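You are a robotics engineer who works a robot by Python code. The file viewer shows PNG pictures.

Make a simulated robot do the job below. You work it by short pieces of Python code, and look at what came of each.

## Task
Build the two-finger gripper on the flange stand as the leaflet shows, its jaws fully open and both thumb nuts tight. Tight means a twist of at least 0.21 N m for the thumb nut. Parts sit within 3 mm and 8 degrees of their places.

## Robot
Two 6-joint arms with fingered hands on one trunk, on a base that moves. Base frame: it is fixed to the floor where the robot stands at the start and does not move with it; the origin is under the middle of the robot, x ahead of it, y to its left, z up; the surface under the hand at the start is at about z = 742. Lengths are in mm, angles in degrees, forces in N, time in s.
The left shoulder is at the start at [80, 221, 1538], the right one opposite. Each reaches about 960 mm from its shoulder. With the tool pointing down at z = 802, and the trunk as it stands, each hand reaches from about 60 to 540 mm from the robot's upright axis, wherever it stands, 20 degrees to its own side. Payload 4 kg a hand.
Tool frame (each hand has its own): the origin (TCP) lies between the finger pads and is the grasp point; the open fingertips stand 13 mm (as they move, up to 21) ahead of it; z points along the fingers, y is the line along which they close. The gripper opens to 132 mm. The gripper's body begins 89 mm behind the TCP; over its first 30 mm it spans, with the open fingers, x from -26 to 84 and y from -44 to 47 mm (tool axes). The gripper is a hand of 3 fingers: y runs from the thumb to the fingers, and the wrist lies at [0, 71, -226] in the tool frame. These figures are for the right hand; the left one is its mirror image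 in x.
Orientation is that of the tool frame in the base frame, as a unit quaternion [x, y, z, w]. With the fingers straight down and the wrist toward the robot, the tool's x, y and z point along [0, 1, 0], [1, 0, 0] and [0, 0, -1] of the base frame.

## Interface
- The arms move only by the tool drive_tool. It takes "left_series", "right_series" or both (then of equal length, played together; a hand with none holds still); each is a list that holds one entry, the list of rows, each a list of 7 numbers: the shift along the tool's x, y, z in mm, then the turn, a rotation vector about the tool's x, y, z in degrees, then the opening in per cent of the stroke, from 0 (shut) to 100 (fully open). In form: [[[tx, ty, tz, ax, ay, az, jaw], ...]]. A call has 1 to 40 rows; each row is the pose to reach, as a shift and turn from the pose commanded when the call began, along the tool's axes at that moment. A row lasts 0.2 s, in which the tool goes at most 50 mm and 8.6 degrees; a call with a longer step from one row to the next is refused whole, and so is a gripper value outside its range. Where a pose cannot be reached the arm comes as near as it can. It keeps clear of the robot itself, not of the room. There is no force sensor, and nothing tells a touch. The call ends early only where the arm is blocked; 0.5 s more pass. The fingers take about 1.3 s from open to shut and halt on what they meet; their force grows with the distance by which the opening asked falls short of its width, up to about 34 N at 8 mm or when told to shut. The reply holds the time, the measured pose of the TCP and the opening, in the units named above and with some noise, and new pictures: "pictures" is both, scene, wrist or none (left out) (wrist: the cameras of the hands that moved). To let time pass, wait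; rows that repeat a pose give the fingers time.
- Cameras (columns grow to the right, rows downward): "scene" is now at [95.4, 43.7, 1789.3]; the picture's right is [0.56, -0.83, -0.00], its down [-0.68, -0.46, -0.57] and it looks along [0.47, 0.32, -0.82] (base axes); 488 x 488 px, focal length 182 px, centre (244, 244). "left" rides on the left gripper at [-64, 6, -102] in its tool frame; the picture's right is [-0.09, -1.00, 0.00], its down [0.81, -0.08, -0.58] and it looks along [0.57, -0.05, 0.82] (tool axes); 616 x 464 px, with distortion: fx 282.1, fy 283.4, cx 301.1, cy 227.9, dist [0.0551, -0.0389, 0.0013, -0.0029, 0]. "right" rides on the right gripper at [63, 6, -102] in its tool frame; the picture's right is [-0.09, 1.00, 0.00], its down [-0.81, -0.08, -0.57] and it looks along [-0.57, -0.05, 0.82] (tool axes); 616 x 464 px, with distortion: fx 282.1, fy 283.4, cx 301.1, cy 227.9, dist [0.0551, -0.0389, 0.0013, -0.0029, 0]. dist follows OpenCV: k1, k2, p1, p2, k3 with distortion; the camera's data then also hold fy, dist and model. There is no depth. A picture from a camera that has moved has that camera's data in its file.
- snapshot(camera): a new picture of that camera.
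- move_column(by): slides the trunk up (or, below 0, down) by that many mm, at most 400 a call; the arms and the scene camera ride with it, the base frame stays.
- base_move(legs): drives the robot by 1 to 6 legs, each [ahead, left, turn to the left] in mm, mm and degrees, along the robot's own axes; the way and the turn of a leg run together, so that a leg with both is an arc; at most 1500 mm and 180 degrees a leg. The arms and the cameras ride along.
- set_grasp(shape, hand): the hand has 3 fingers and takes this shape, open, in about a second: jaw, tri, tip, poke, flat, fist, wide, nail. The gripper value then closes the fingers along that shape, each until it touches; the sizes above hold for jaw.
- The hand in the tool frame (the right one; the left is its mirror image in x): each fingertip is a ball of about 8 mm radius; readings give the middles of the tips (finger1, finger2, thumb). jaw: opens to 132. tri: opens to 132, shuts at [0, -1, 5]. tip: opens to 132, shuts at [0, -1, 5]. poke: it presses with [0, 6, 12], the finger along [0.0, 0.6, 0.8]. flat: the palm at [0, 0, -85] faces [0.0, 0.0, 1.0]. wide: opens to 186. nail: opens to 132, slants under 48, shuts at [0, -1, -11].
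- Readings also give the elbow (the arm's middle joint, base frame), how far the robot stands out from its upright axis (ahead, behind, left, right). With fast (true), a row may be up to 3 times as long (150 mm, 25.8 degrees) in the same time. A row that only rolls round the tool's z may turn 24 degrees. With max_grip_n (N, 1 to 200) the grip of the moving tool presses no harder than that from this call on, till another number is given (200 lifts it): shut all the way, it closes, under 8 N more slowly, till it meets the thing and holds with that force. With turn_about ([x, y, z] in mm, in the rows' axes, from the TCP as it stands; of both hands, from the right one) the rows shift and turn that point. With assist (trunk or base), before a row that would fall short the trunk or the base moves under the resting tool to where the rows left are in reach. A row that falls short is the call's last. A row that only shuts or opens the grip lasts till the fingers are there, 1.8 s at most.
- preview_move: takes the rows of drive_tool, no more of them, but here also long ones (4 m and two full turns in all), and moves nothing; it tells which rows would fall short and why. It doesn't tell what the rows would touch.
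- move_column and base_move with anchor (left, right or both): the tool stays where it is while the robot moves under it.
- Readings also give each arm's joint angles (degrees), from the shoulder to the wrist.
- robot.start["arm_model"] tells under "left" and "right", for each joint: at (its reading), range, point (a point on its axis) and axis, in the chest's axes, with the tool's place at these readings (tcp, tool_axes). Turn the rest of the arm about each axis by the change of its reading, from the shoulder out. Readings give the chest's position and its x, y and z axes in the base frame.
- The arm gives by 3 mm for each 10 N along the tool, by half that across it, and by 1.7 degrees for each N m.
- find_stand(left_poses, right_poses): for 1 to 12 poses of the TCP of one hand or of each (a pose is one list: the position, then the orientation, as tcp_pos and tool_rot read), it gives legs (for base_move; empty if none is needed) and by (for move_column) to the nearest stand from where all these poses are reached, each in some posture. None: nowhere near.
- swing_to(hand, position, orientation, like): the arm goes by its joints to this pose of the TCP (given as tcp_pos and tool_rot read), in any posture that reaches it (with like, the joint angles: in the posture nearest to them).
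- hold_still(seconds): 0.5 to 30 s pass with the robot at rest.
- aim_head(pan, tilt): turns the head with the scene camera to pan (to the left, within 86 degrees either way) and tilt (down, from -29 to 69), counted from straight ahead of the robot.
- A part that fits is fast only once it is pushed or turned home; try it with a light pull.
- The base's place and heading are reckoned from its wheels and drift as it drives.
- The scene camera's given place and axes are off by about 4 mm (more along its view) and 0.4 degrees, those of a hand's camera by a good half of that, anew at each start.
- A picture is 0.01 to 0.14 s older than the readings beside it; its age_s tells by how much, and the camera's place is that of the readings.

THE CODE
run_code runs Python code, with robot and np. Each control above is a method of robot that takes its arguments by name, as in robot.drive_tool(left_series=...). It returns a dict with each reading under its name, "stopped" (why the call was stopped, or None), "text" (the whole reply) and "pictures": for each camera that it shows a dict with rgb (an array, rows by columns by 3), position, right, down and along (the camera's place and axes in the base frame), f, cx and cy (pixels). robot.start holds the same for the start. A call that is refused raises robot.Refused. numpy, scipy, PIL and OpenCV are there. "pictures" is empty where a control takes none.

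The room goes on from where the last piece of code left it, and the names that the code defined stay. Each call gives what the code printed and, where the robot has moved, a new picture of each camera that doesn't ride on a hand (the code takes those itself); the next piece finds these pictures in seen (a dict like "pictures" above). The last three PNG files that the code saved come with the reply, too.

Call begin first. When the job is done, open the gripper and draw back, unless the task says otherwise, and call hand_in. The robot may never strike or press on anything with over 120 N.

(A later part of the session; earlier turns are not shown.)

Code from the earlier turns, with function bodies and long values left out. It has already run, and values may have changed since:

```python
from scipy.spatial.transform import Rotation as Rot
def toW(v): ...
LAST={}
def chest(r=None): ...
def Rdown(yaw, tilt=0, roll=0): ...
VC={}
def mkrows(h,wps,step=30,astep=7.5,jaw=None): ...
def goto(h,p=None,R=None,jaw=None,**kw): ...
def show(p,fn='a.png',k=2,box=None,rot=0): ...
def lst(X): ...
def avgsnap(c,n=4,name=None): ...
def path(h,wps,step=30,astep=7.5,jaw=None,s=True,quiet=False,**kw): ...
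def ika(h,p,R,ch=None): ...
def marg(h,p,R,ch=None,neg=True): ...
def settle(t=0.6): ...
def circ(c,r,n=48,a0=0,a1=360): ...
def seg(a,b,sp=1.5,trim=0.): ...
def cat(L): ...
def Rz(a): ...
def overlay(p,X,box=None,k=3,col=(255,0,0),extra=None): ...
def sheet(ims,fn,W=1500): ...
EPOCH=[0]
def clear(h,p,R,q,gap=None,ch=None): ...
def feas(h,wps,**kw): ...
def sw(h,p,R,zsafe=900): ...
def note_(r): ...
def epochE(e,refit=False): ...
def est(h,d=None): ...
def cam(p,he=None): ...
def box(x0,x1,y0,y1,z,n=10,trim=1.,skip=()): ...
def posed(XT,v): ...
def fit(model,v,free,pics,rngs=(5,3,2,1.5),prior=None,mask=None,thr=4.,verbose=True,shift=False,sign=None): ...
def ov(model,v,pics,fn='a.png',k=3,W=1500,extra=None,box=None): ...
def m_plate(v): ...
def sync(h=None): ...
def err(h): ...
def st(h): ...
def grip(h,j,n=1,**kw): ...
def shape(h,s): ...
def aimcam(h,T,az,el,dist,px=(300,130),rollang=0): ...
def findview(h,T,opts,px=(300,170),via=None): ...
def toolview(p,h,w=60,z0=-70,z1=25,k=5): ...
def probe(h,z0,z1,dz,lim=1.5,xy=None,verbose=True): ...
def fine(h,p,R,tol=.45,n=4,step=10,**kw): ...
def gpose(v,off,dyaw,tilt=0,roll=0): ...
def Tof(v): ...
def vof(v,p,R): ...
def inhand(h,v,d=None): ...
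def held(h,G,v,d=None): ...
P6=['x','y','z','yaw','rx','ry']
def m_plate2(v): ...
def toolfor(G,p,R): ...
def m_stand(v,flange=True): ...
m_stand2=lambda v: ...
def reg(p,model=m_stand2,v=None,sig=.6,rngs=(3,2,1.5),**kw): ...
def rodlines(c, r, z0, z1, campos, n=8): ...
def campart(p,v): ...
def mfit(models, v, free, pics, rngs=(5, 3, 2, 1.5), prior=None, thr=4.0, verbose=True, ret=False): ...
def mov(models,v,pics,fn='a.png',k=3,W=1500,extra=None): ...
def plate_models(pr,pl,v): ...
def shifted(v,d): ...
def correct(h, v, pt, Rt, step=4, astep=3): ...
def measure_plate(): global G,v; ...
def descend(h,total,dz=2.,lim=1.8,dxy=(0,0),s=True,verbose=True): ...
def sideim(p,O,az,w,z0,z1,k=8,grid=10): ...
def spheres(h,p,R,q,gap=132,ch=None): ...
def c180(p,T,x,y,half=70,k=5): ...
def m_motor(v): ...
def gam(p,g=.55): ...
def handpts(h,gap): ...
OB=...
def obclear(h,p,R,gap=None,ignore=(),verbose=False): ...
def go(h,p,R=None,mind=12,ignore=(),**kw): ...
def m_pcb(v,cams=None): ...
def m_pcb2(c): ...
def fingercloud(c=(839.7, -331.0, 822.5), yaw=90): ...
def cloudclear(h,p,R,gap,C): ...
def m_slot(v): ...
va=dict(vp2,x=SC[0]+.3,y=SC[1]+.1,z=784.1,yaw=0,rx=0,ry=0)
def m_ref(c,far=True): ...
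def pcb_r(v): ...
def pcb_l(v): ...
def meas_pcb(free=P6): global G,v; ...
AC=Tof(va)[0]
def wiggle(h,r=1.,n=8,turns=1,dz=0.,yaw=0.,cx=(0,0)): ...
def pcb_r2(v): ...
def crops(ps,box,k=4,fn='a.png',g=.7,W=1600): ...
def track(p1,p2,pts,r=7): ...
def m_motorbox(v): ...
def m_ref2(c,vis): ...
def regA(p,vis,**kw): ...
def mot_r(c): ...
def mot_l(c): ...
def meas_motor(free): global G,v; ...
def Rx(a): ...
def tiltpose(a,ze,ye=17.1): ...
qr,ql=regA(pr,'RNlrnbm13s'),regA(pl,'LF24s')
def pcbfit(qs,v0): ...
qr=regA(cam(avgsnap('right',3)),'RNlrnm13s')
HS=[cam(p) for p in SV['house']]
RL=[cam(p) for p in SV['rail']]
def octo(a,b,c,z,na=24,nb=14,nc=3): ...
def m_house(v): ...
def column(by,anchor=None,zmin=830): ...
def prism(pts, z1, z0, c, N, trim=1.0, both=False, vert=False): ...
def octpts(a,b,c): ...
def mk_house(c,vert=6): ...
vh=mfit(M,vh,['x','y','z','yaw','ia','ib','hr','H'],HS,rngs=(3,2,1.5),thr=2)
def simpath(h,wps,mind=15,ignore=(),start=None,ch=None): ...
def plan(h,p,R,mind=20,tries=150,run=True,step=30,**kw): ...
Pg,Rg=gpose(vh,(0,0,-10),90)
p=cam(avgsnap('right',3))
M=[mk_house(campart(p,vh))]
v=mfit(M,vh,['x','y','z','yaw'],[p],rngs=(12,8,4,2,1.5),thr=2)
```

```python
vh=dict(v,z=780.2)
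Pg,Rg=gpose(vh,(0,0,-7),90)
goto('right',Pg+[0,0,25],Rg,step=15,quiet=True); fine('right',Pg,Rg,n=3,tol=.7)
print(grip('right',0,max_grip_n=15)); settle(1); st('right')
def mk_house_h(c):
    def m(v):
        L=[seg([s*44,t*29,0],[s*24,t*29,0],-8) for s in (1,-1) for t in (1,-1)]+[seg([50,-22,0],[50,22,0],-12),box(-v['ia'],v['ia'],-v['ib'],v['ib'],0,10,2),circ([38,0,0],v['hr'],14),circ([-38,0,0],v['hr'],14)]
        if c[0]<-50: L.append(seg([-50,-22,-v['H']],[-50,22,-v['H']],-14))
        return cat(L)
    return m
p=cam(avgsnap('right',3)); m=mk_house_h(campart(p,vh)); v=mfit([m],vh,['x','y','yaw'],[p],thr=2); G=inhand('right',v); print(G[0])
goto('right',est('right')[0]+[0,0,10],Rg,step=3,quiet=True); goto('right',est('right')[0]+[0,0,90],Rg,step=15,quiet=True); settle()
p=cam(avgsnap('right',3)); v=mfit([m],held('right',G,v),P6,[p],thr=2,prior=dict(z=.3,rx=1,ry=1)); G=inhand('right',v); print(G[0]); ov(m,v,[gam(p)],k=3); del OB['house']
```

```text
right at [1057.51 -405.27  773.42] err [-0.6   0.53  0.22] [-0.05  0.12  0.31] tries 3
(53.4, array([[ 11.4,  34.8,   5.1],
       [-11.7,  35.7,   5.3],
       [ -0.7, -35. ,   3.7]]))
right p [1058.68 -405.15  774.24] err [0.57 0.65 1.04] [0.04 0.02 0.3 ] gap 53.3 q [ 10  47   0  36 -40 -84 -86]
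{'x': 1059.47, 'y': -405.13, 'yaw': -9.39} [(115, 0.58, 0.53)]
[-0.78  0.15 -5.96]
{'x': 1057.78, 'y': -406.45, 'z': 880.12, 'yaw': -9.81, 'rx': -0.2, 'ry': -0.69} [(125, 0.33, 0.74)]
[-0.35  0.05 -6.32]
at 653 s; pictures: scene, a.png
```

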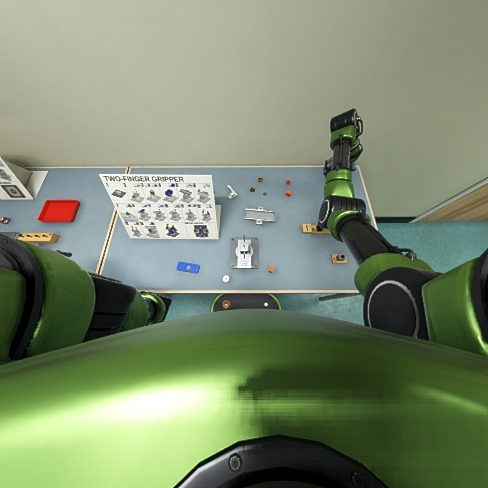

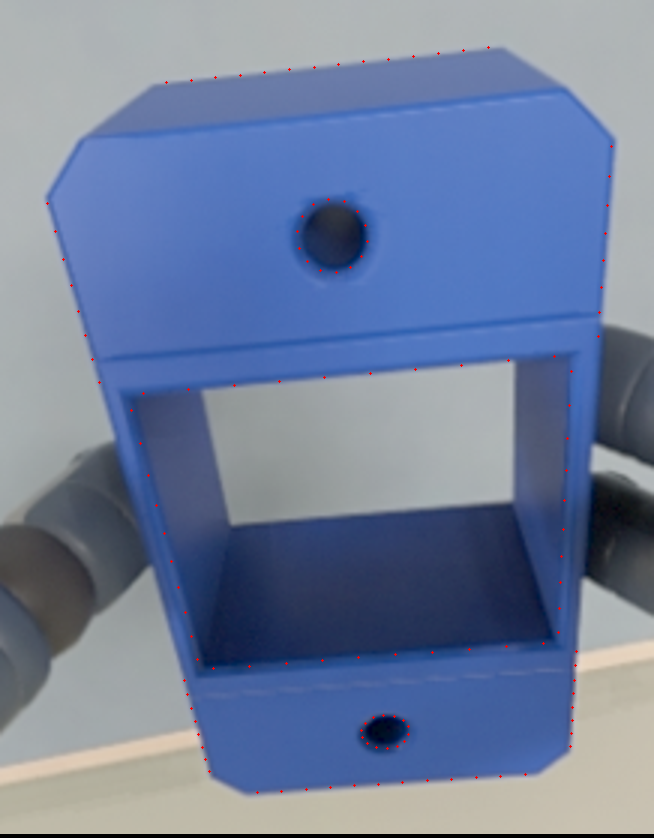

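```python
vh=v
go('right',[980,-260,900],Rdown(95),step=20); go('right',[830,-170,915],Rdown(125),step=20)
column(274,anchor='right'); epochE(EPOCH[0],True)
Pt,Rt=toolfor(G,AC+[0,-.2,76+39+6],Rz(0)); print(Pt,marg('right',Pt,Rt))
P,R=aimcam('left',AC+[0,0,65],120,8,220,(300,150)); print(P,marg('left',P,R),obclear('left',P,R))
P,R=aimcam('left',AC+[0,0,65],130,12,230,(300,150),15); print(P,marg('left',P,R),obclear('left',P,R))
P,R=aimcam('left',AC+[0,0,65],140,12,230,(300,150),0); print(P,marg('left',P,R),obclear('left',P,R))
```

```text
right p [ 979.06 -259.19  902.97] err [-0.94  0.81  2.97] [ 0.14 -0.46  0.24] gap 53.3 q [  -4   28    0   91  -43 -110 -110]
right p [ 829.23 -170.83  912.79] err [-0.77 -0.83 -2.21] [-0.14  0.13  0.07] gap 53.3 q [ -18    6    0  125  -41 -111 -130]
chest [ 365.27    0.24 1585.6 ] [-837.0, 3.0] epoch 5
left p [ 596.53  619.98 1178.3 ] err [0. 0. 0.] [-0. -0.  0.] gap 130.9 q [ 76   7   0 123  25 -97 150]
right p [ 829.55 -171.58  912.81] err [0. 0. 0.] [ 0. -0.  0.] gap 53.3 q [ -17   -2    0   87  -40  -75 -100]
epoch 5 4 [ 363.36   -0.59 1584.2 ]
[717.99  10.15 898.79] (np.float64(4.7350876586533985), array([ -47.33,    6.76,    0.  ,   73.74,  -27.06, -110.26,  -45.91]))
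[671.07  97.26 888.85] (np.float64(35.08375982678035), array([ 16.07, -30.92,   0.  ,  80.36, 113.59, -34.91, 119.88])) (np.float64(76.8062652346951), 'rod1')
[647.18  88.63 897.49] (np.float64(30.298015718323626), array([ -64.47,  -35.7 ,    0.  ,   82.41, -102.15,  -57.36,   10.26])) (np.float64(82.08839730971914), 'rod1')
[639.03  80.17 897.73] (np.float64(23.24456519265422), array([-83.76, -34.76,   0.  ,  86.91, -72.37, -73.1 ,  13.21])) (np.float64(82.6435154956416), 'rod1')
at 664 s; pictures: scene
```

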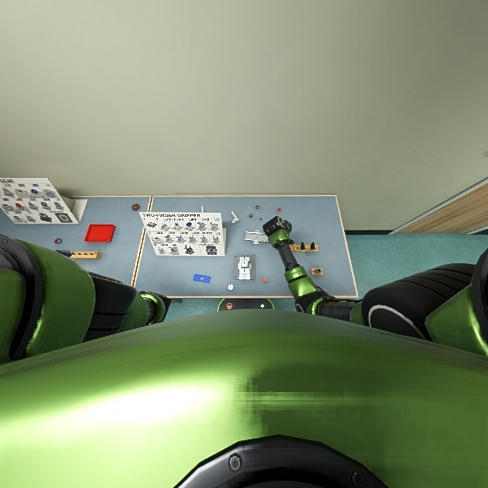

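```python
P,R=aimcam('left',AC+[0,0,68],105,14,215,(300,330)); print(P,marg('left',P,R),obclear('left',P,R),clear('left',P,R,None))
plan('left',[680,400,1060],Rdown(170)); plan('left',[690,330,1020],Rdown(135))
sw('left',[690,330,1020],Rdown(250))
plan('left',P,R)
go('right',Pt+[20,-90,8],Rdown(100),step=20); go('right',Pt+[0,0,3],Rt,step=15); settle()
pr=cam(avgsnap('right',3)); pl=cam(avgsnap('left',3)); v=held('right',G,vh)
ov(mk_house_h(campart(pr,v)),v,[gam(pr,.7)],'a.png',k=2,box=(0,0,616,464),extra=posed(m_ref2(campart(pr,va),'LRNlrn12s')(va),va)[0])
ov(mk_house(campart(pl,v)),v,[gam(pl,.7)],'b.png',k=2,box=(0,0,616,464),extra=posed(m_ref2(campart(pl,va),'LRNlrn12s')(va),va)[0])
```

```text
[686.96 118.92 832.8 ] (np.float64(19.533821927118026), array([ -11.12,  -24.8 ,    0.  ,   88.46,    3.3 ,  -20.25, -152.47])) (np.float64(66.47013805407629), 'plate') 56.017312792383976
left p [ 680.39  398.03 1060.07] err [ 0.39 -1.97  0.07] [-0.08 -0.15  0.45] gap 130.9 q [ 49 -19   0 127  34 -85 125]
left p [ 690.29  331.26 1020.72] err [0.29 1.26 0.72] [-0.08  0.19 -0.32] gap 130.9 q [ 40 -20   0 121  40 -95 101]
swing clearance 120 982
left p [ 691.38  329.25 1020.43] err [ 1.38 -0.75  0.43] [-0.25 -0.19  0.01] gap 130.9 q [  11  -24    0  124  -34  -78 -120]
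via [731.05 240.   942.54]
left p [686.67 121.1  831.21] err [-0.29  2.18 -1.59] [0.55 0.16 0.03] gap 130.9 q [ -12  -25    0   89    0  -21 -149]
right p [738.14 -79.3  908.01] err [0.15 0.55 1.22] [-0.1  -0.17 -0.08] gap 53.3 q [ -37   -3    0   87  -36 -102  -65]
right p [718.35  10.78 900.96] err [ 0.36  0.63 -0.82] [ 0.23  0.25 -0.14] gap 53.3 q [ -47    6    0   76  -27 -111  -46]
at 681 s; pictures: scene, a.png, b.png
```

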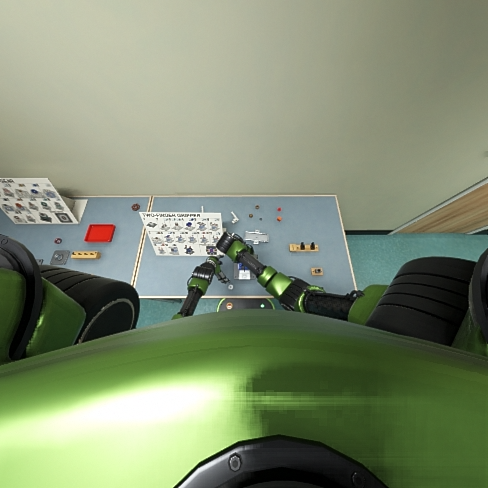

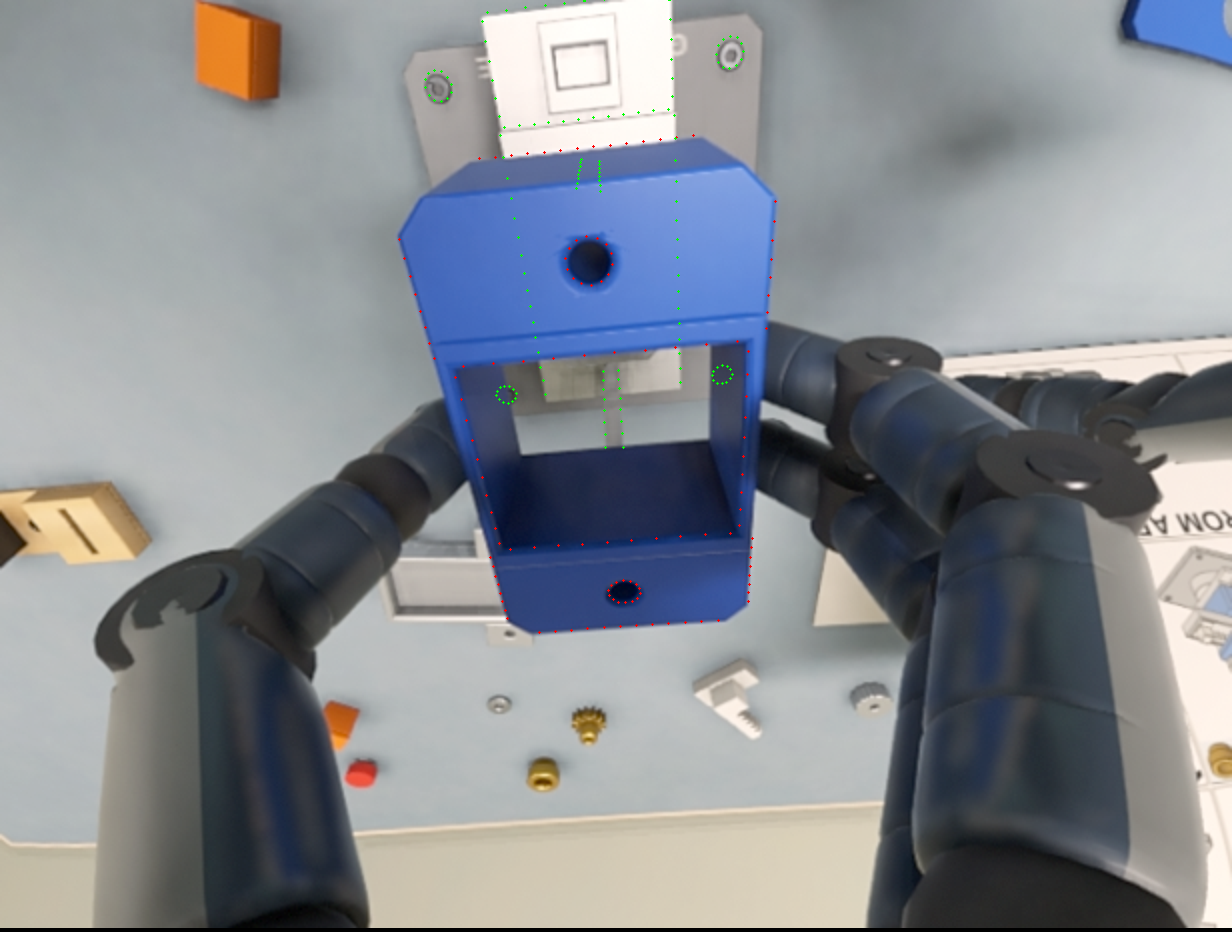

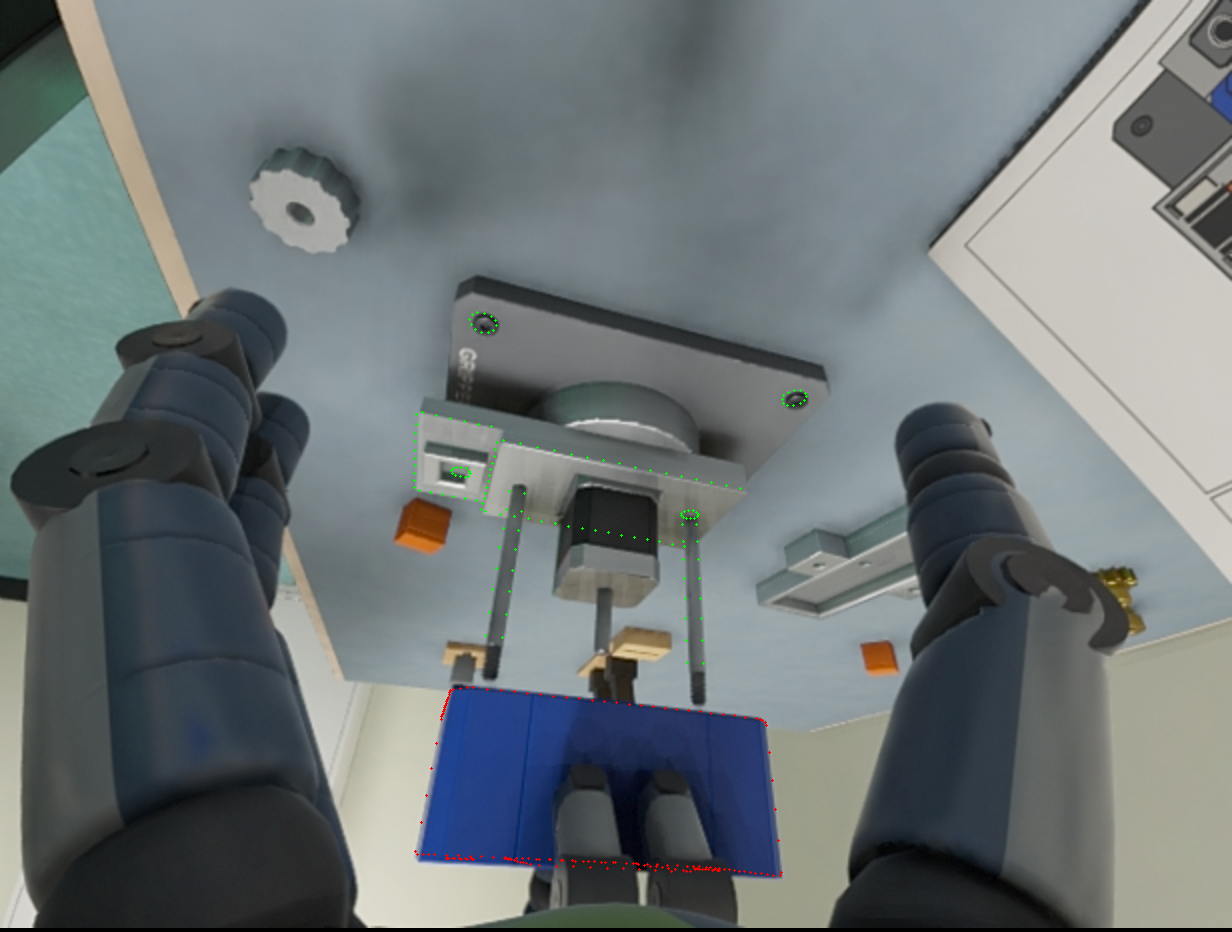

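```python
def house_l(c):
    def m(v):
        H=v['H']
        return cat([seg([-43,29,-H],[43,29,-H],-24),seg([-43,29,0],[-22,29,0],-6),seg([32,29,0],[43,29,0],-4),seg([50,24,-H+2],[50,24,-2],-12),seg([-50,-24 if c[0]<-50 else 24,-H+8],[-50,-24 if c[0]<-50 else 24,-2],-12)])
    return m
def meas(h,mr,ml,visr,visl,free=P6,prior=dict(rx=1.5,ry=1.5,yaw=1.5),rngs=(4,3,2,1.5),thr=3,k=3,n=3,g=.7,showref=False):
    global v,G,qr,ql
    pr=cam(avgsnap('right',n)); pl=cam(avgsnap('left',n)); qr,ql=regA(pr,visr),regA(pl,visl); sh=(qr if h=='right' else ql)['shift']
    v=shifted(held(h,G,v),sh); M=[mr(campart(qr,v)),ml(campart(ql,v))]
    v=mfit(M,v,free,[qr,ql],rngs=rngs,prior=prior,thr=thr); G=inhand(h,shifted(v,-sh))
    c,R=Tof(v); print('top rel',c-AC,'bottom rel',c+R@[0,0,-v['H']]-AC); mov(M,v,[gam(qr,g),gam(ql,g)],k=k)
    if showref: sheet([overlay(gam(q,g),posed(m_ref2(campart(q,va),s_)(va),va)[0],k=3) for q,s_ in ((qr,visr),(ql,visl))],'b.png')
_m_ref2=m_ref2
def m_ref2(c,vis):
    def m(v):
        L=[_m_ref2(c,[k for k in vis if k not in 'Sfe5'])(v)]
        if 'S' in vis: L.append(cat([circ([-62.8-.3,j*52.83-.1,-32.1],4.73,14) for j in (1,-1)]))
        if 'f' in vis: L.append(cat([seg([50,-27,0],[50,-6,0],-5),seg([50,27,0],[50,6,0],-5),rodlines([38,0],3,4,45,c,6)]))
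        if 'e' in vis: L.append(cat([circ([i*62.8-.3,52.83-.1,-32.1],4.73,14) for i in (1,-1)]))
        return cat(L)
    return m
meas('right',mk_house_h,house_l,'lrnSf','LBl12e',P6+['H'],showref=True)
```

```text
reg right [-0.74  0.11 -0.58]
reg left [-0.66  0.3  -0.35]
{'x': 718.31, 'y': 11.0, 'z': 907.41, 'yaw': -0.17, 'rx': 0.65, 'ry': 0.08, 'H': 39.67} [(123, 0.4, 0.64), (58, 0.18, 0.95)]
top rel [ -0.12   0.62 123.31] bottom rel [-0.18  1.07 83.64]
at 681 s; pictures: a.png, b.png
```

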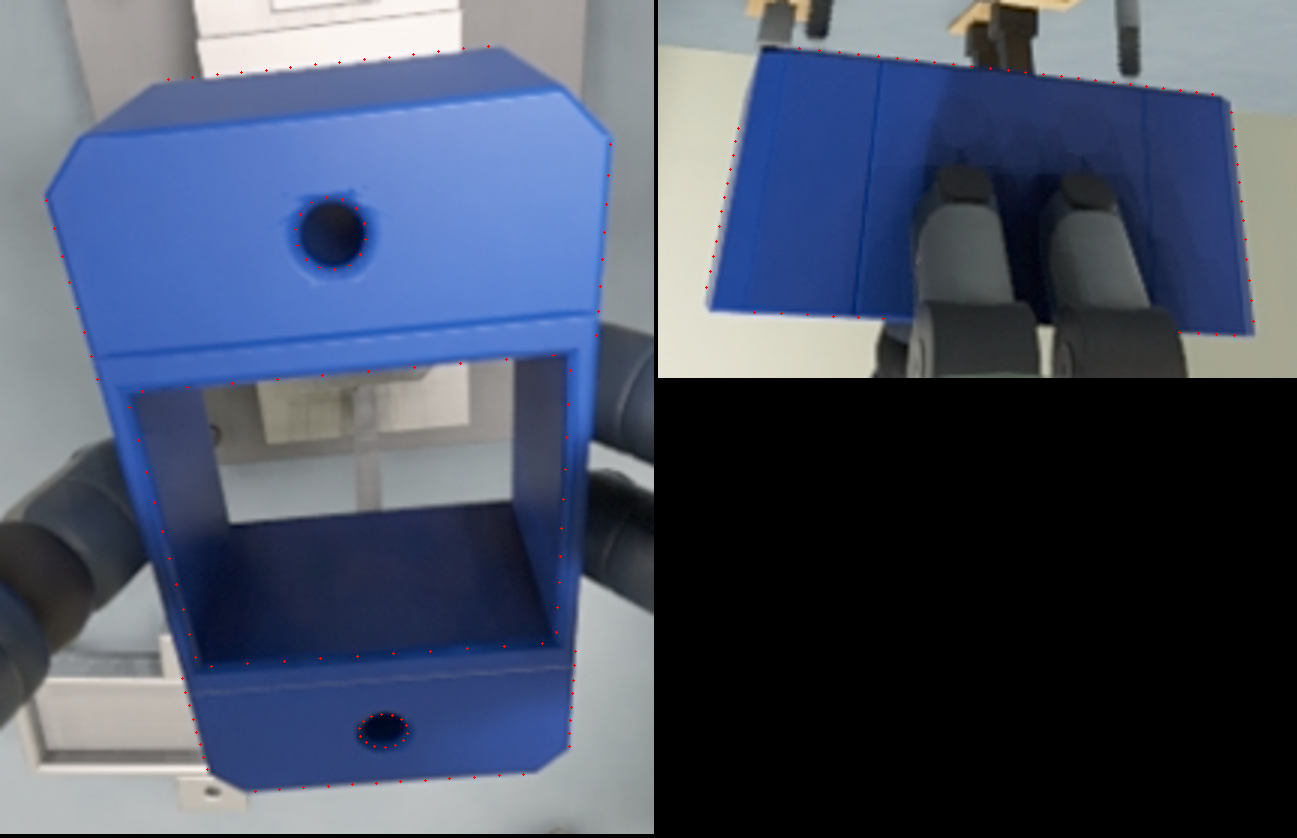

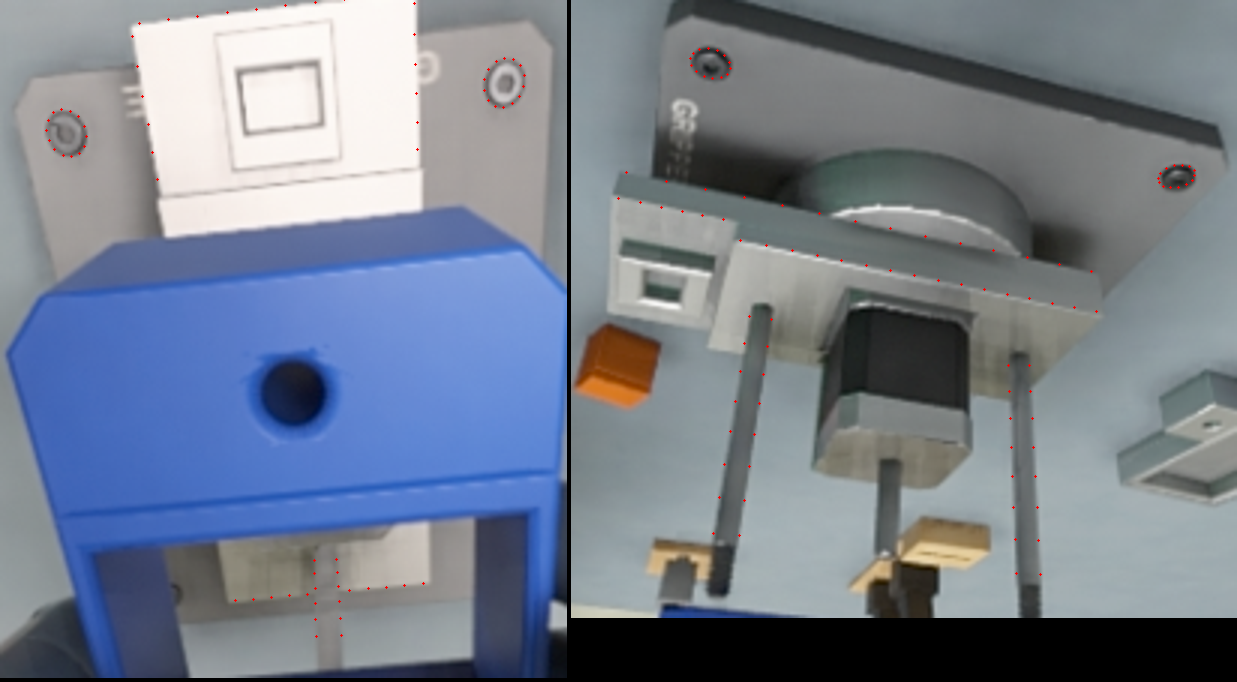

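```python
def align(h,target,Rt,mfun,tol=.5,n=4,pt=None):
    # target: where the part's lower middle should be (relative to AC)
    for i in range(n):
        correct(h,v,AC+np.array(target,float)+Rt@[0,0,v['H']],Rt); mfun()
        c,R=Tof(v); e=c+R@[0,0,-v['H']]-AC-target; a=np.degrees(Rot.from_matrix(R@Rt.T).magnitude())
        if np.hypot(*e[:2])<tol and a<1: break
    print('aligned',e,a.round(2))
mh=lambda:meas('right',mk_house_h,house_l,'lrnSf','LBl12e')
align('right',[0,-.1,79],Rz(0),mh)
descend('right',14,2,lim=1.8); mh()
```

```text
reg right [-0.46  0.59 -0.65]
reg left [-0.71  0.26 -0.35]
{'x': 718.9, 'y': 9.86, 'z': 903.31, 'yaw': -0.15, 'rx': 0.77, 'ry': 0.1} [(123, 0.4, 0.59), (58, 0.24, 0.88)]
top rel [  0.47  -0.52 119.21] bottom rel [ 0.4   0.01 79.54]
aligned [0.4  0.11 0.54] 0.79
down 2.0 z 895.64 err [-0.37 -0.16  0.22] [ 0.06 -0.02 -0.03] 52.8
down 4.0 z 893.97 err [0.17 0.18 0.55] [ 0.12 -0.1   0.07] 52.6
down 6.0 z 891.83 err [-0.1   0.09  0.4 ] [ 0.1  -0.05  0.03] 52.6
down 8.0 z 889.23 err [-1.06  0.05 -0.19] [0.01 0.   0.02] 52.6
down 10.0 z 887.11 err [-0.58  0.67 -0.31] [0.07 0.01 0.03] 52.6
down 12.0 z 885.27 err [-1.   -0.61 -0.15] [0.05 0.05 0.06] 52.6
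down 14.0 z 883.3 err [ 0.02 -0.81 -0.12] [ 0.05 -0.03 -0.01] 52.6
reg right [-0.43  0.53 -0.37]
reg left [-0.62  0.33 -0.36]
{'x': 719.17, 'y': 9.32, 'z': 889.22, 'yaw': -0.22, 'rx': 1.02, 'ry': 0.38} [(123, 0.46, 0.6), (57, 0.23, 0.91)]
top rel [  0.73  -1.06 105.12] bottom rel [ 0.47 -0.35 65.46]
at 691 s; pictures: scene, a.png
```

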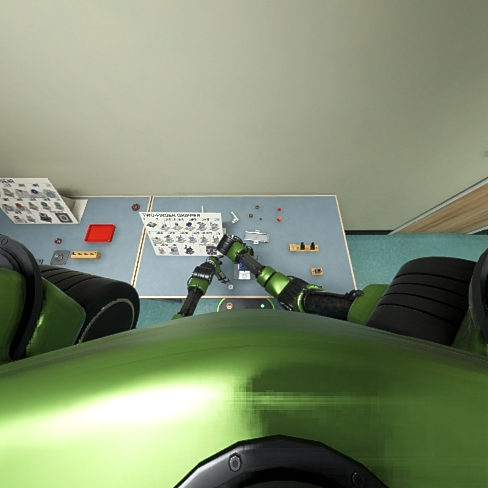

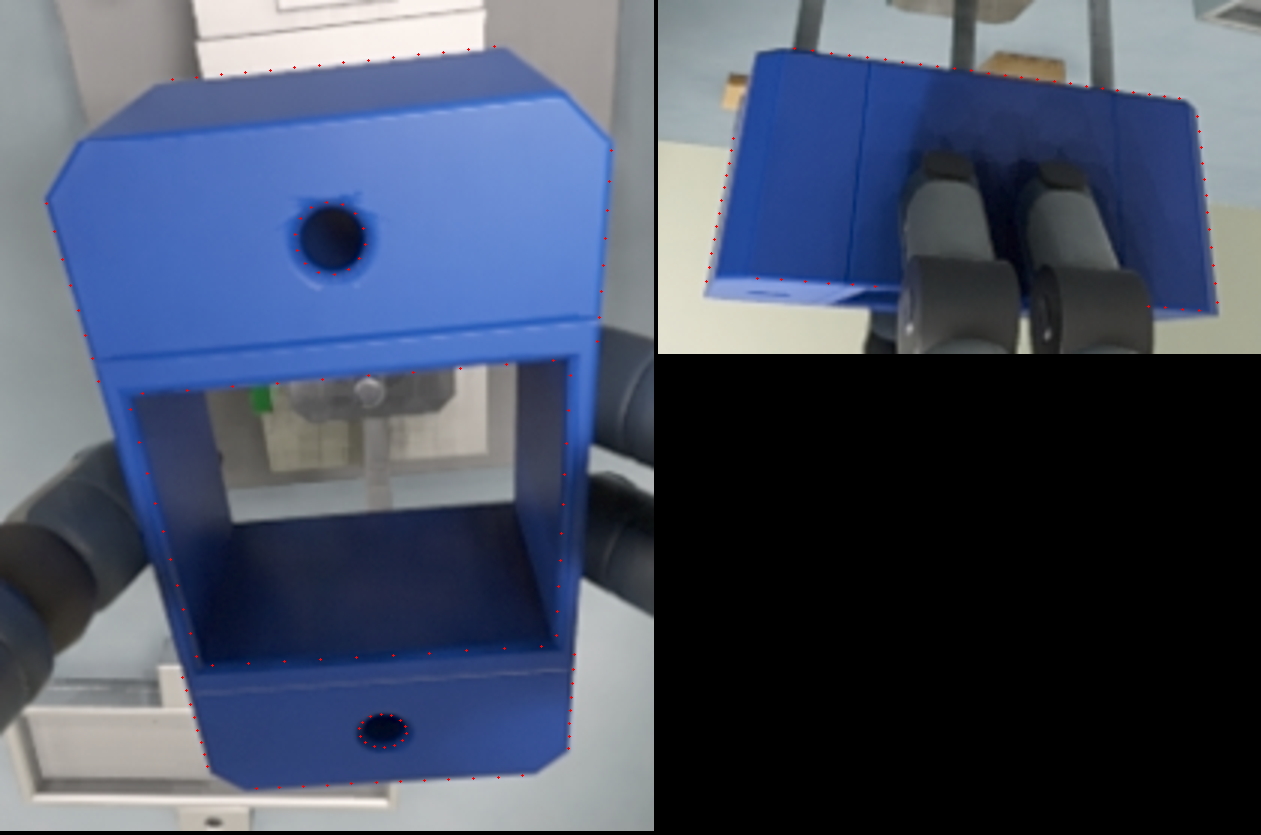

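```python
ok=descend('right',27,4.5,lim=1.8,s=False)
pr=cam(avgsnap('right',2)); show(gam(pr,.6),'a.png',k=4,box=(200,100,420,300))
if ok: ok=descend('right',10,2,lim=1.8,s=False)
pr=cam(avgsnap('right',2)); show(gam(pr,.6),'b.png',k=4,box=(200,100,420,300))
```

```text
down 4.5 z 879.2 err [-0.56 -0.16  0.27] [0.02 0.08 0.  ] 52.6
down 9.0 z 874.34 err [-0.66 -0.32 -0.08] [0.07 0.03 0.07] 52.6
down 13.5 z 869.8 err [-0.56  0.84 -0.12] [ 0.12 -0.03  0.01] 52.6
down 18.0 z 864.69 err [-0.59  0.57 -0.73] [ 0.11 -0.07 -0.02] 52.6
down 22.5 z 860.74 err [-0.11  0.3  -0.18] [ 0.11 -0.01  0.15] 52.6
down 27.0 z 856.24 err [-0.09  0.13 -0.19] [ 0.1  -0.06  0.08] 52.6
down 2.0 z 855.3 err [-0.22  0.12  0.88] [ 0.1  -0.04 -0.07] 52.6
down 4.0 z 852.43 err [-0.78  0.22  0.  ] [ 0.03 -0.01  0.09] 52.6
down 6.0 z 850.69 err [-0.53 -0.4   0.27] [ 0.1  -0.08  0.08] 53.0
down 8.0 z 848.04 err [-1.13 -0.   -0.38] [0.03 0.   0.08] 53.0
down 10.0 z 845.93 err [-1.53 -1.46 -0.49] [-0.04  0.06  0.04] 53.0
at 704 s; pictures: scene, a.png, b.png
```

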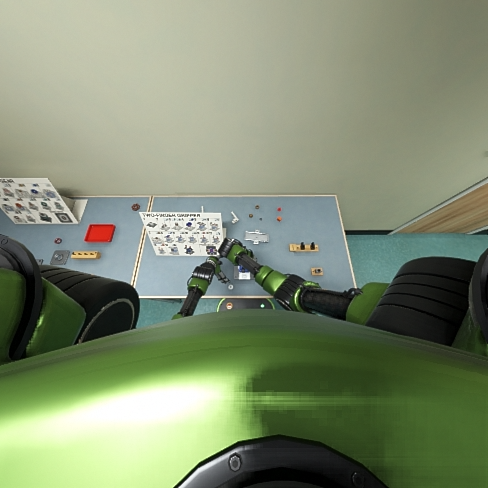

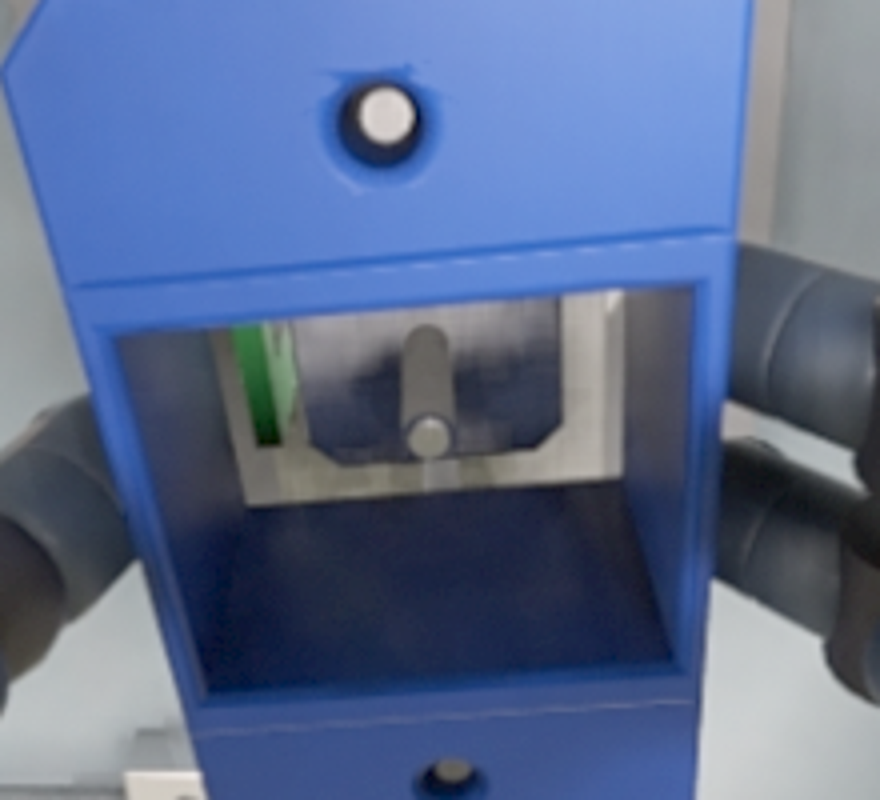

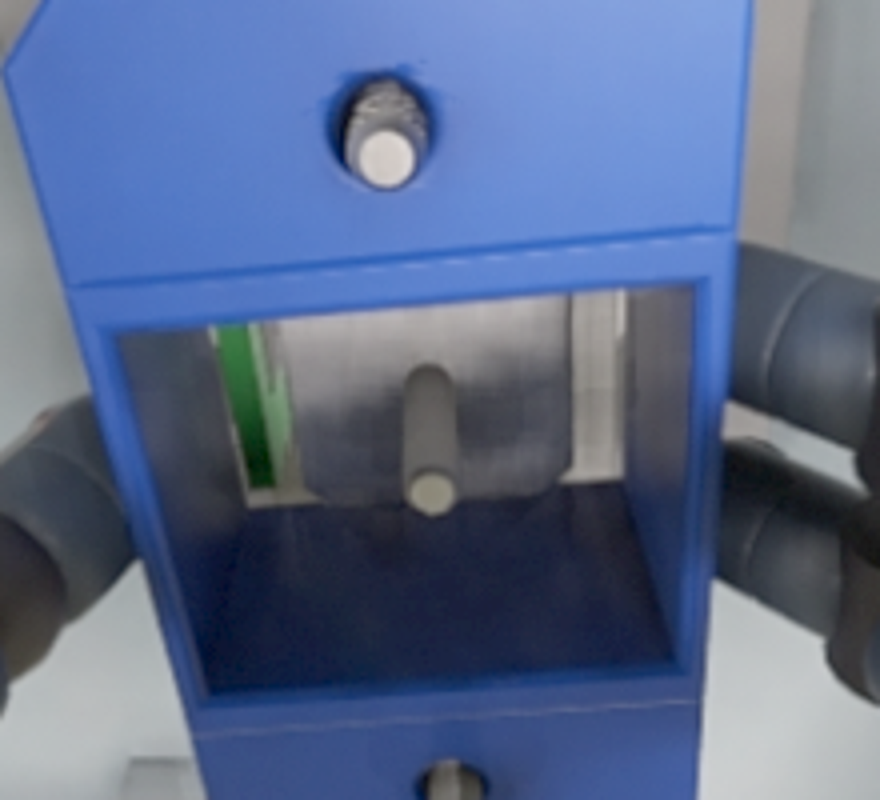

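```python
ok=descend('right',24,4,lim=1.8,s=False,dxy=(.4,0))
if ok: descend('right',8,1.5,lim=2.2,s=False)
meas('right',mk_house_h,house_l,'lrn','LBl')
```

```text
down 4.0 z 842.29 err [-0.4  -0.44 -0.14] [ 0.11 -0.04 -0.03] 53.0
down 8.0 z 838.44 err [-0.6  -0.35  0.01] [ 0.19 -0.02  0.03] 53.0
down 12.0 z 834.65 err [-0.8   0.26  0.23] [ 0.13 -0.01 -0.01] 53.0
down 16.0 z 830.69 err [-0.88  0.48  0.27] [ 0.09 -0.11  0.03] 53.0
down 20.0 z 826.9 err [0.09 0.49 0.48] [ 0.12 -0.13  0.06] 53.0
down 24.0 z 822.81 err [-0.43 -0.39  0.38] [ 0.14 -0.04  0.01] 53.0
down 1.5 z 820.49 err [-1.02 -0.51 -0.43] [ 0.01 -0.01  0.03] 53.0
down 3.0 z 819.91 err [-0.37 -0.44  0.49] [0.02 0.02 0.02] 53.0
down 4.5 z 818.75 err [-0.41 -0.48  0.83] [ 0.11 -0.05  0.06] 53.0
down 6.0 z 818.3 err [-0.65 -0.82  1.88] [ 0.12 -0.1   0.01] 53.0
down 7.5 z 817.82 err [-0.46 -0.39  2.9 ] [ 0.13 -0.15  0.02] 53.0
reg right [-0.    0.17 -0.39]
reg left [ 0.   -0.08  0.04]
{'x': 718.74, 'y': 9.75, 'z': 824.58, 'yaw': -0.08, 'rx': 0.08, 'ry': -0.17} [(113, 0.31, 0.72), (58, 0.3, 0.84)]
top rel [ 0.3  -0.64 40.48] bottom rel [ 0.42 -0.58  0.81]
at 718 s; pictures: scene, a.png
```

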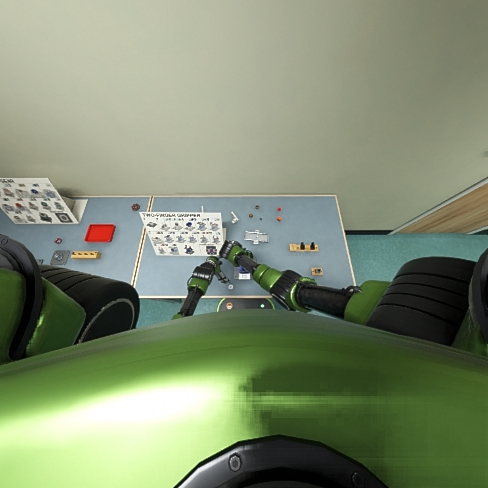

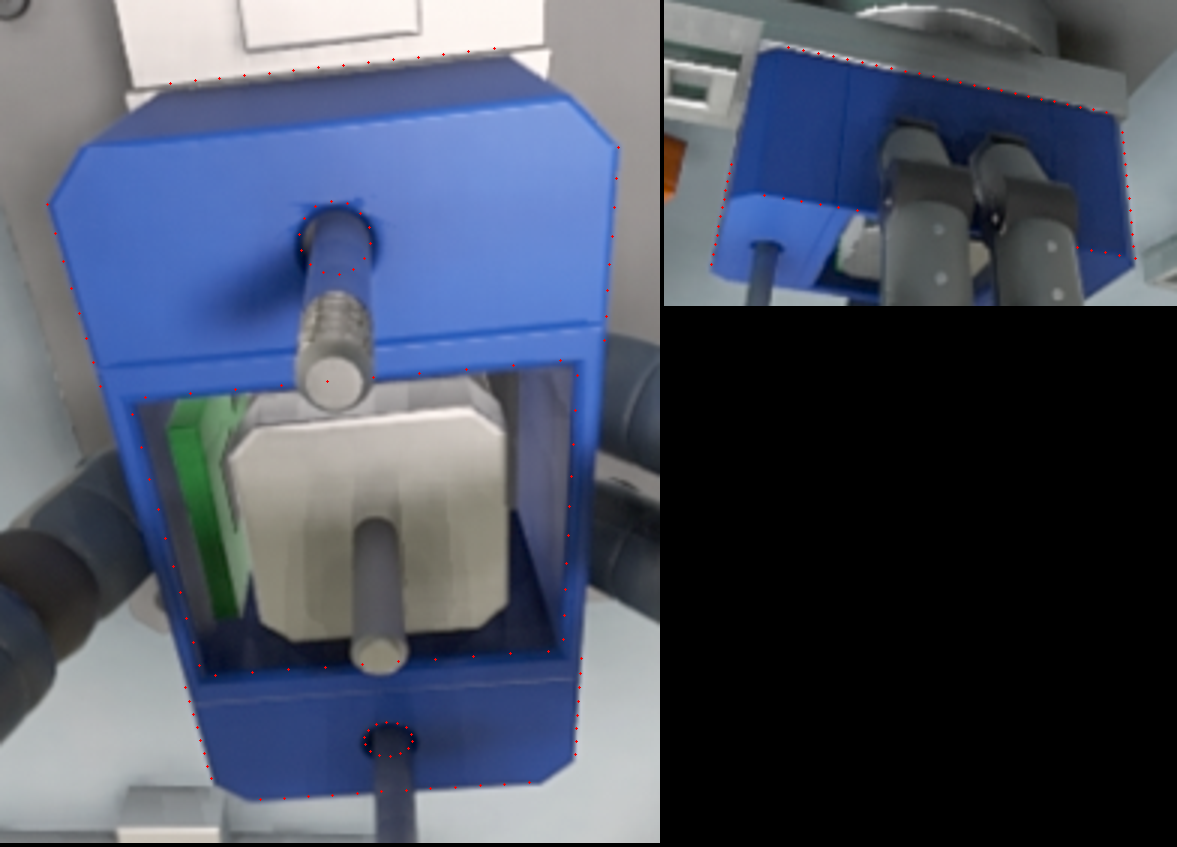

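```python
def release(h,j,lift=60,back=None,step=10):
    p_,R_=VC[h]; e,_=err(h); d=max(0,e[2]-.3) if back is None else back
    if d>.5: goto(h,p_+[0,0,d],R_,s=False,quiet=True,step=2)
    grip(h,j); settle(.5); p_,R_=VC[h]
    path(h,[(p_+[0,0,min(10,lift)],R_)],s=False,step=3,quiet=True)
    if lift>10: path(h,[(p_+[0,0,lift],R_)],s=False,step=step,quiet=True)
    settle(.5); st(h)
vhouse=v
release('right',54,75); OB['housing']=(668,769,-19,40,824.6); grip('right',90)
go('right',[800,-100,910],Rdown(140))
P,R=est('left'); go('left',P+[0,30,100],Rdown(205,0,10))
column(-85,anchor='right'); epochE(EPOCH[0],True)
def railpts(v): 
    a,b,e,f=v['a'],v['b'],v['e'],v['f']
    return [(a,-b),(a,-f),(e,-f),(e,f),(a,f),(a,b),(-a,b),(-a,f),(-e,f),(-e,-f),(-a,-f),(-a,-b)]
def mk_rail(c,both=False,N=(14,4,8,4,14,12,14,4,8,4,14,12)):
    def m(v): return cat([prism(railpts(v),0,-v['H'],c,N,1.5,both=both),circ([38,0,0],v['hr'],12),circ([-38,0,0],v['hr'],12),circ([0,0,v['fz']],v['hr'],12)])
    return m
vr=dict(x=912,y=-66.5,z=757.5,yaw=-7.2,rx=0,ry=0,a=27.5,b=75.3,e=49,f=15,H=16,hr=3.8,fz=-10)
M=[mk_rail(campart(p,vr),True) for p in RL]; vr=mfit(M,vr,['x','y','z','yaw','a','b','e','f','hr','fz','H'],RL,rngs=(3,2,1.5),prior=dict(H=1)); mov(M,vr,RL,k=2.5)
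```

```text
right p [719.73   9.94 893.21] err [0.35 0.1  0.69] [0.04 0.04 0.09] gap 69.4 q [ -47    7    0   73  -27 -110  -46]
right p [798.25 -99.04 907.91] err [-1.75  0.96 -2.09] [-0.27 -0.13  0.27] gap 118.8 q [ -30   -5    0   89  -40  -72 -102]
left p [686.   151.68 933.04] err [-1.76  1.05  1.25] [-0.07  0.07 -0.19] gap 130.9 q [ -21  -31    0  113  -29  -50 -118]
chest [ 365.22    0.16 1499.2 ] [-752.0, 88.0] epoch 6
left p [685.17 151.45 847.63] err [0. 0. 0.] [ 0.  0. -0.] gap 130.9 q [ -21  -31    0  112  -29  -50 -118]
right p [798.96 -98.54 908.54] err [0. 0. 0.] [-0.  0.  0.] gap 118.8 q [ -29   -6    0  104  -37  -84 -112]
epoch 6 5 [ 362.73   -0.79 1499.39]
{'x': 912.31, 'y': -66.41, 'z': 757.03, 'yaw': -7.12, 'a': 27.5, 'b': 75.3, 'e': 49.26, 'f': 14.6, 'hr': 3.77, 'fz': -9.53, 'H': 15.95} [(153, 0.25, 0.84), (152, 0.19, 0.95), (156, 0.24, 0.89)]
at 731 s; pictures: scene, a.png
```

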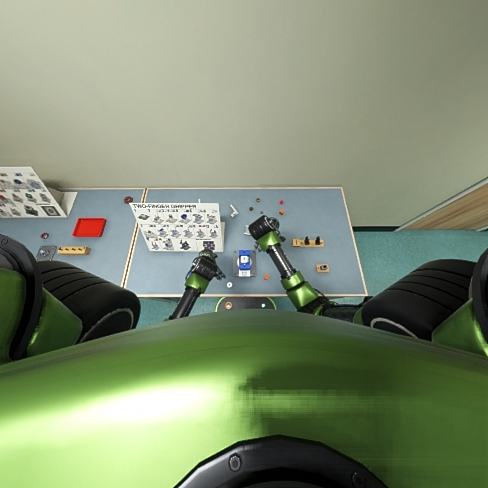

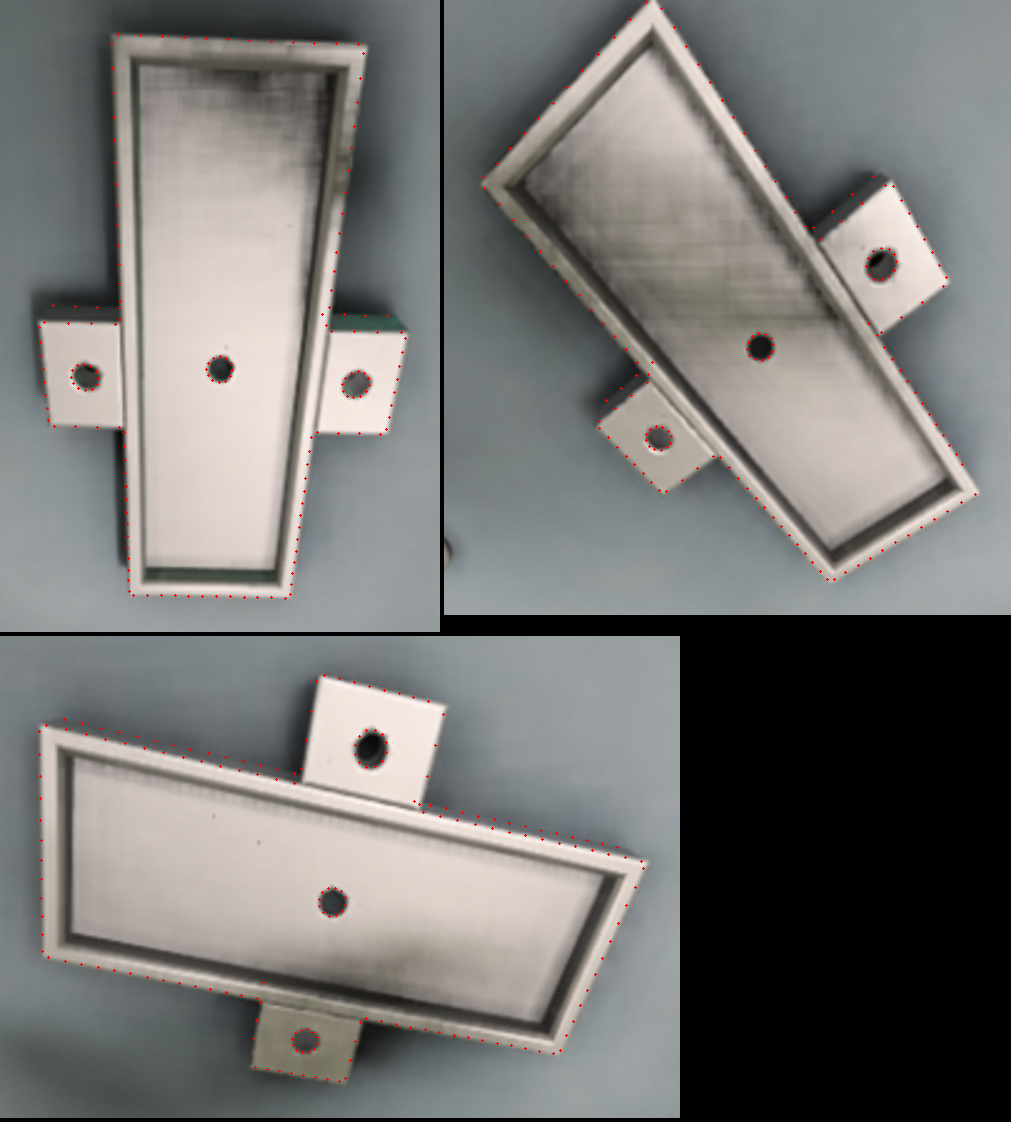

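```python
grip('right',87)
Pg,Rg=gpose(vr,(0,0,1),180,-.5)
go('right',Pg+[0,0,70],Rg); settle()
p=cam(avgsnap('right',3)); m=mk_rail(campart(p,vr),True); vr=mfit([m],vr,['x','y','z','yaw'],[p],rngs=(8,4,2,1.5)); vr['z']=757.1
Pg,Rg=gpose(vr,(0,0,.8),180,-.5)
goto('right',Pg+[0,0,20],Rg,step=15,quiet=True); fine('right',Pg+[0,0,3],Rg,n=3,tol=.7); goto('right',Pg,Rg,step=2); settle(.5)
print(grip('right',0,max_grip_n=22)); settle(1); st('right')
p=cam(avgsnap('right',3)); m=mk_rail(campart(p,vr),True,N=(14,4,0,4,14,12,14,4,0,4,14,12)); v=mfit([m],vr,['x','y','z','yaw'],[p],prior=dict(z=.4)); G=inhand('right',v); print(G[0])
goto('right',est('right')[0]+[0,0,8],Rg,step=2,quiet=True); settle(1)
p=cam(avgsnap('right',3)); v=mfit([m],held('right',G,v),P6,[p],prior=dict(z=.3,rx=1,ry=1)); G=inhand('right',v); print(G[0]); ov(m,v,[gam(p,.8)],k=2,box=(0,0,616,464)); del OB['rail']
```

```text
right p [913.4  -65.73 827.03] err [ 1.09  0.68 -1.  ] [ 0.3   0.03 -0.11] gap 115.3 q [ -22   10    0   73  -24  -49 -140]
{'x': 910.43, 'y': -66.56, 'z': 755.32, 'yaw': -7.16} [(139, 0.23, 0.92)]
right at [910.78 -67.02 761.3 ] err [ 0.35 -0.47  0.4 ] [-0.22 -0.06  0.26] tries 3
right p [910.98 -66.17 758.14] err [0.55 0.39 0.24] [ 0.32 -0.07 -0.21] gap 115.3 q [ -22   14    0   55  -31  -37 -131]
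(93.9, array([[ 12.3,  54.9,   5. ],
       [-12.5,  55.6,   4.6],
       [ -0.1, -56.5,   4.1]]))
right p [909.91 -66.68 756.75] err [-0.52 -0.12 -1.15] [ 0.24  0.12 -0.21] gap 92.9 q [ -22   14    0   55  -31  -37 -131]
{'x': 910.56, 'y': -67.74, 'z': 756.05, 'yaw': -7.17} [(119, 0.4, 0.69)]
[ 0.98 -0.79  0.69]
{'x': 910.73, 'y': -66.77, 'z': 764.55, 'yaw': -7.14, 'rx': -1.63, 'ry': -0.24} [(119, 0.27, 0.73)]
[ 0.62 -0.61  1.09]
at 746 s; pictures: scene, a.png
```

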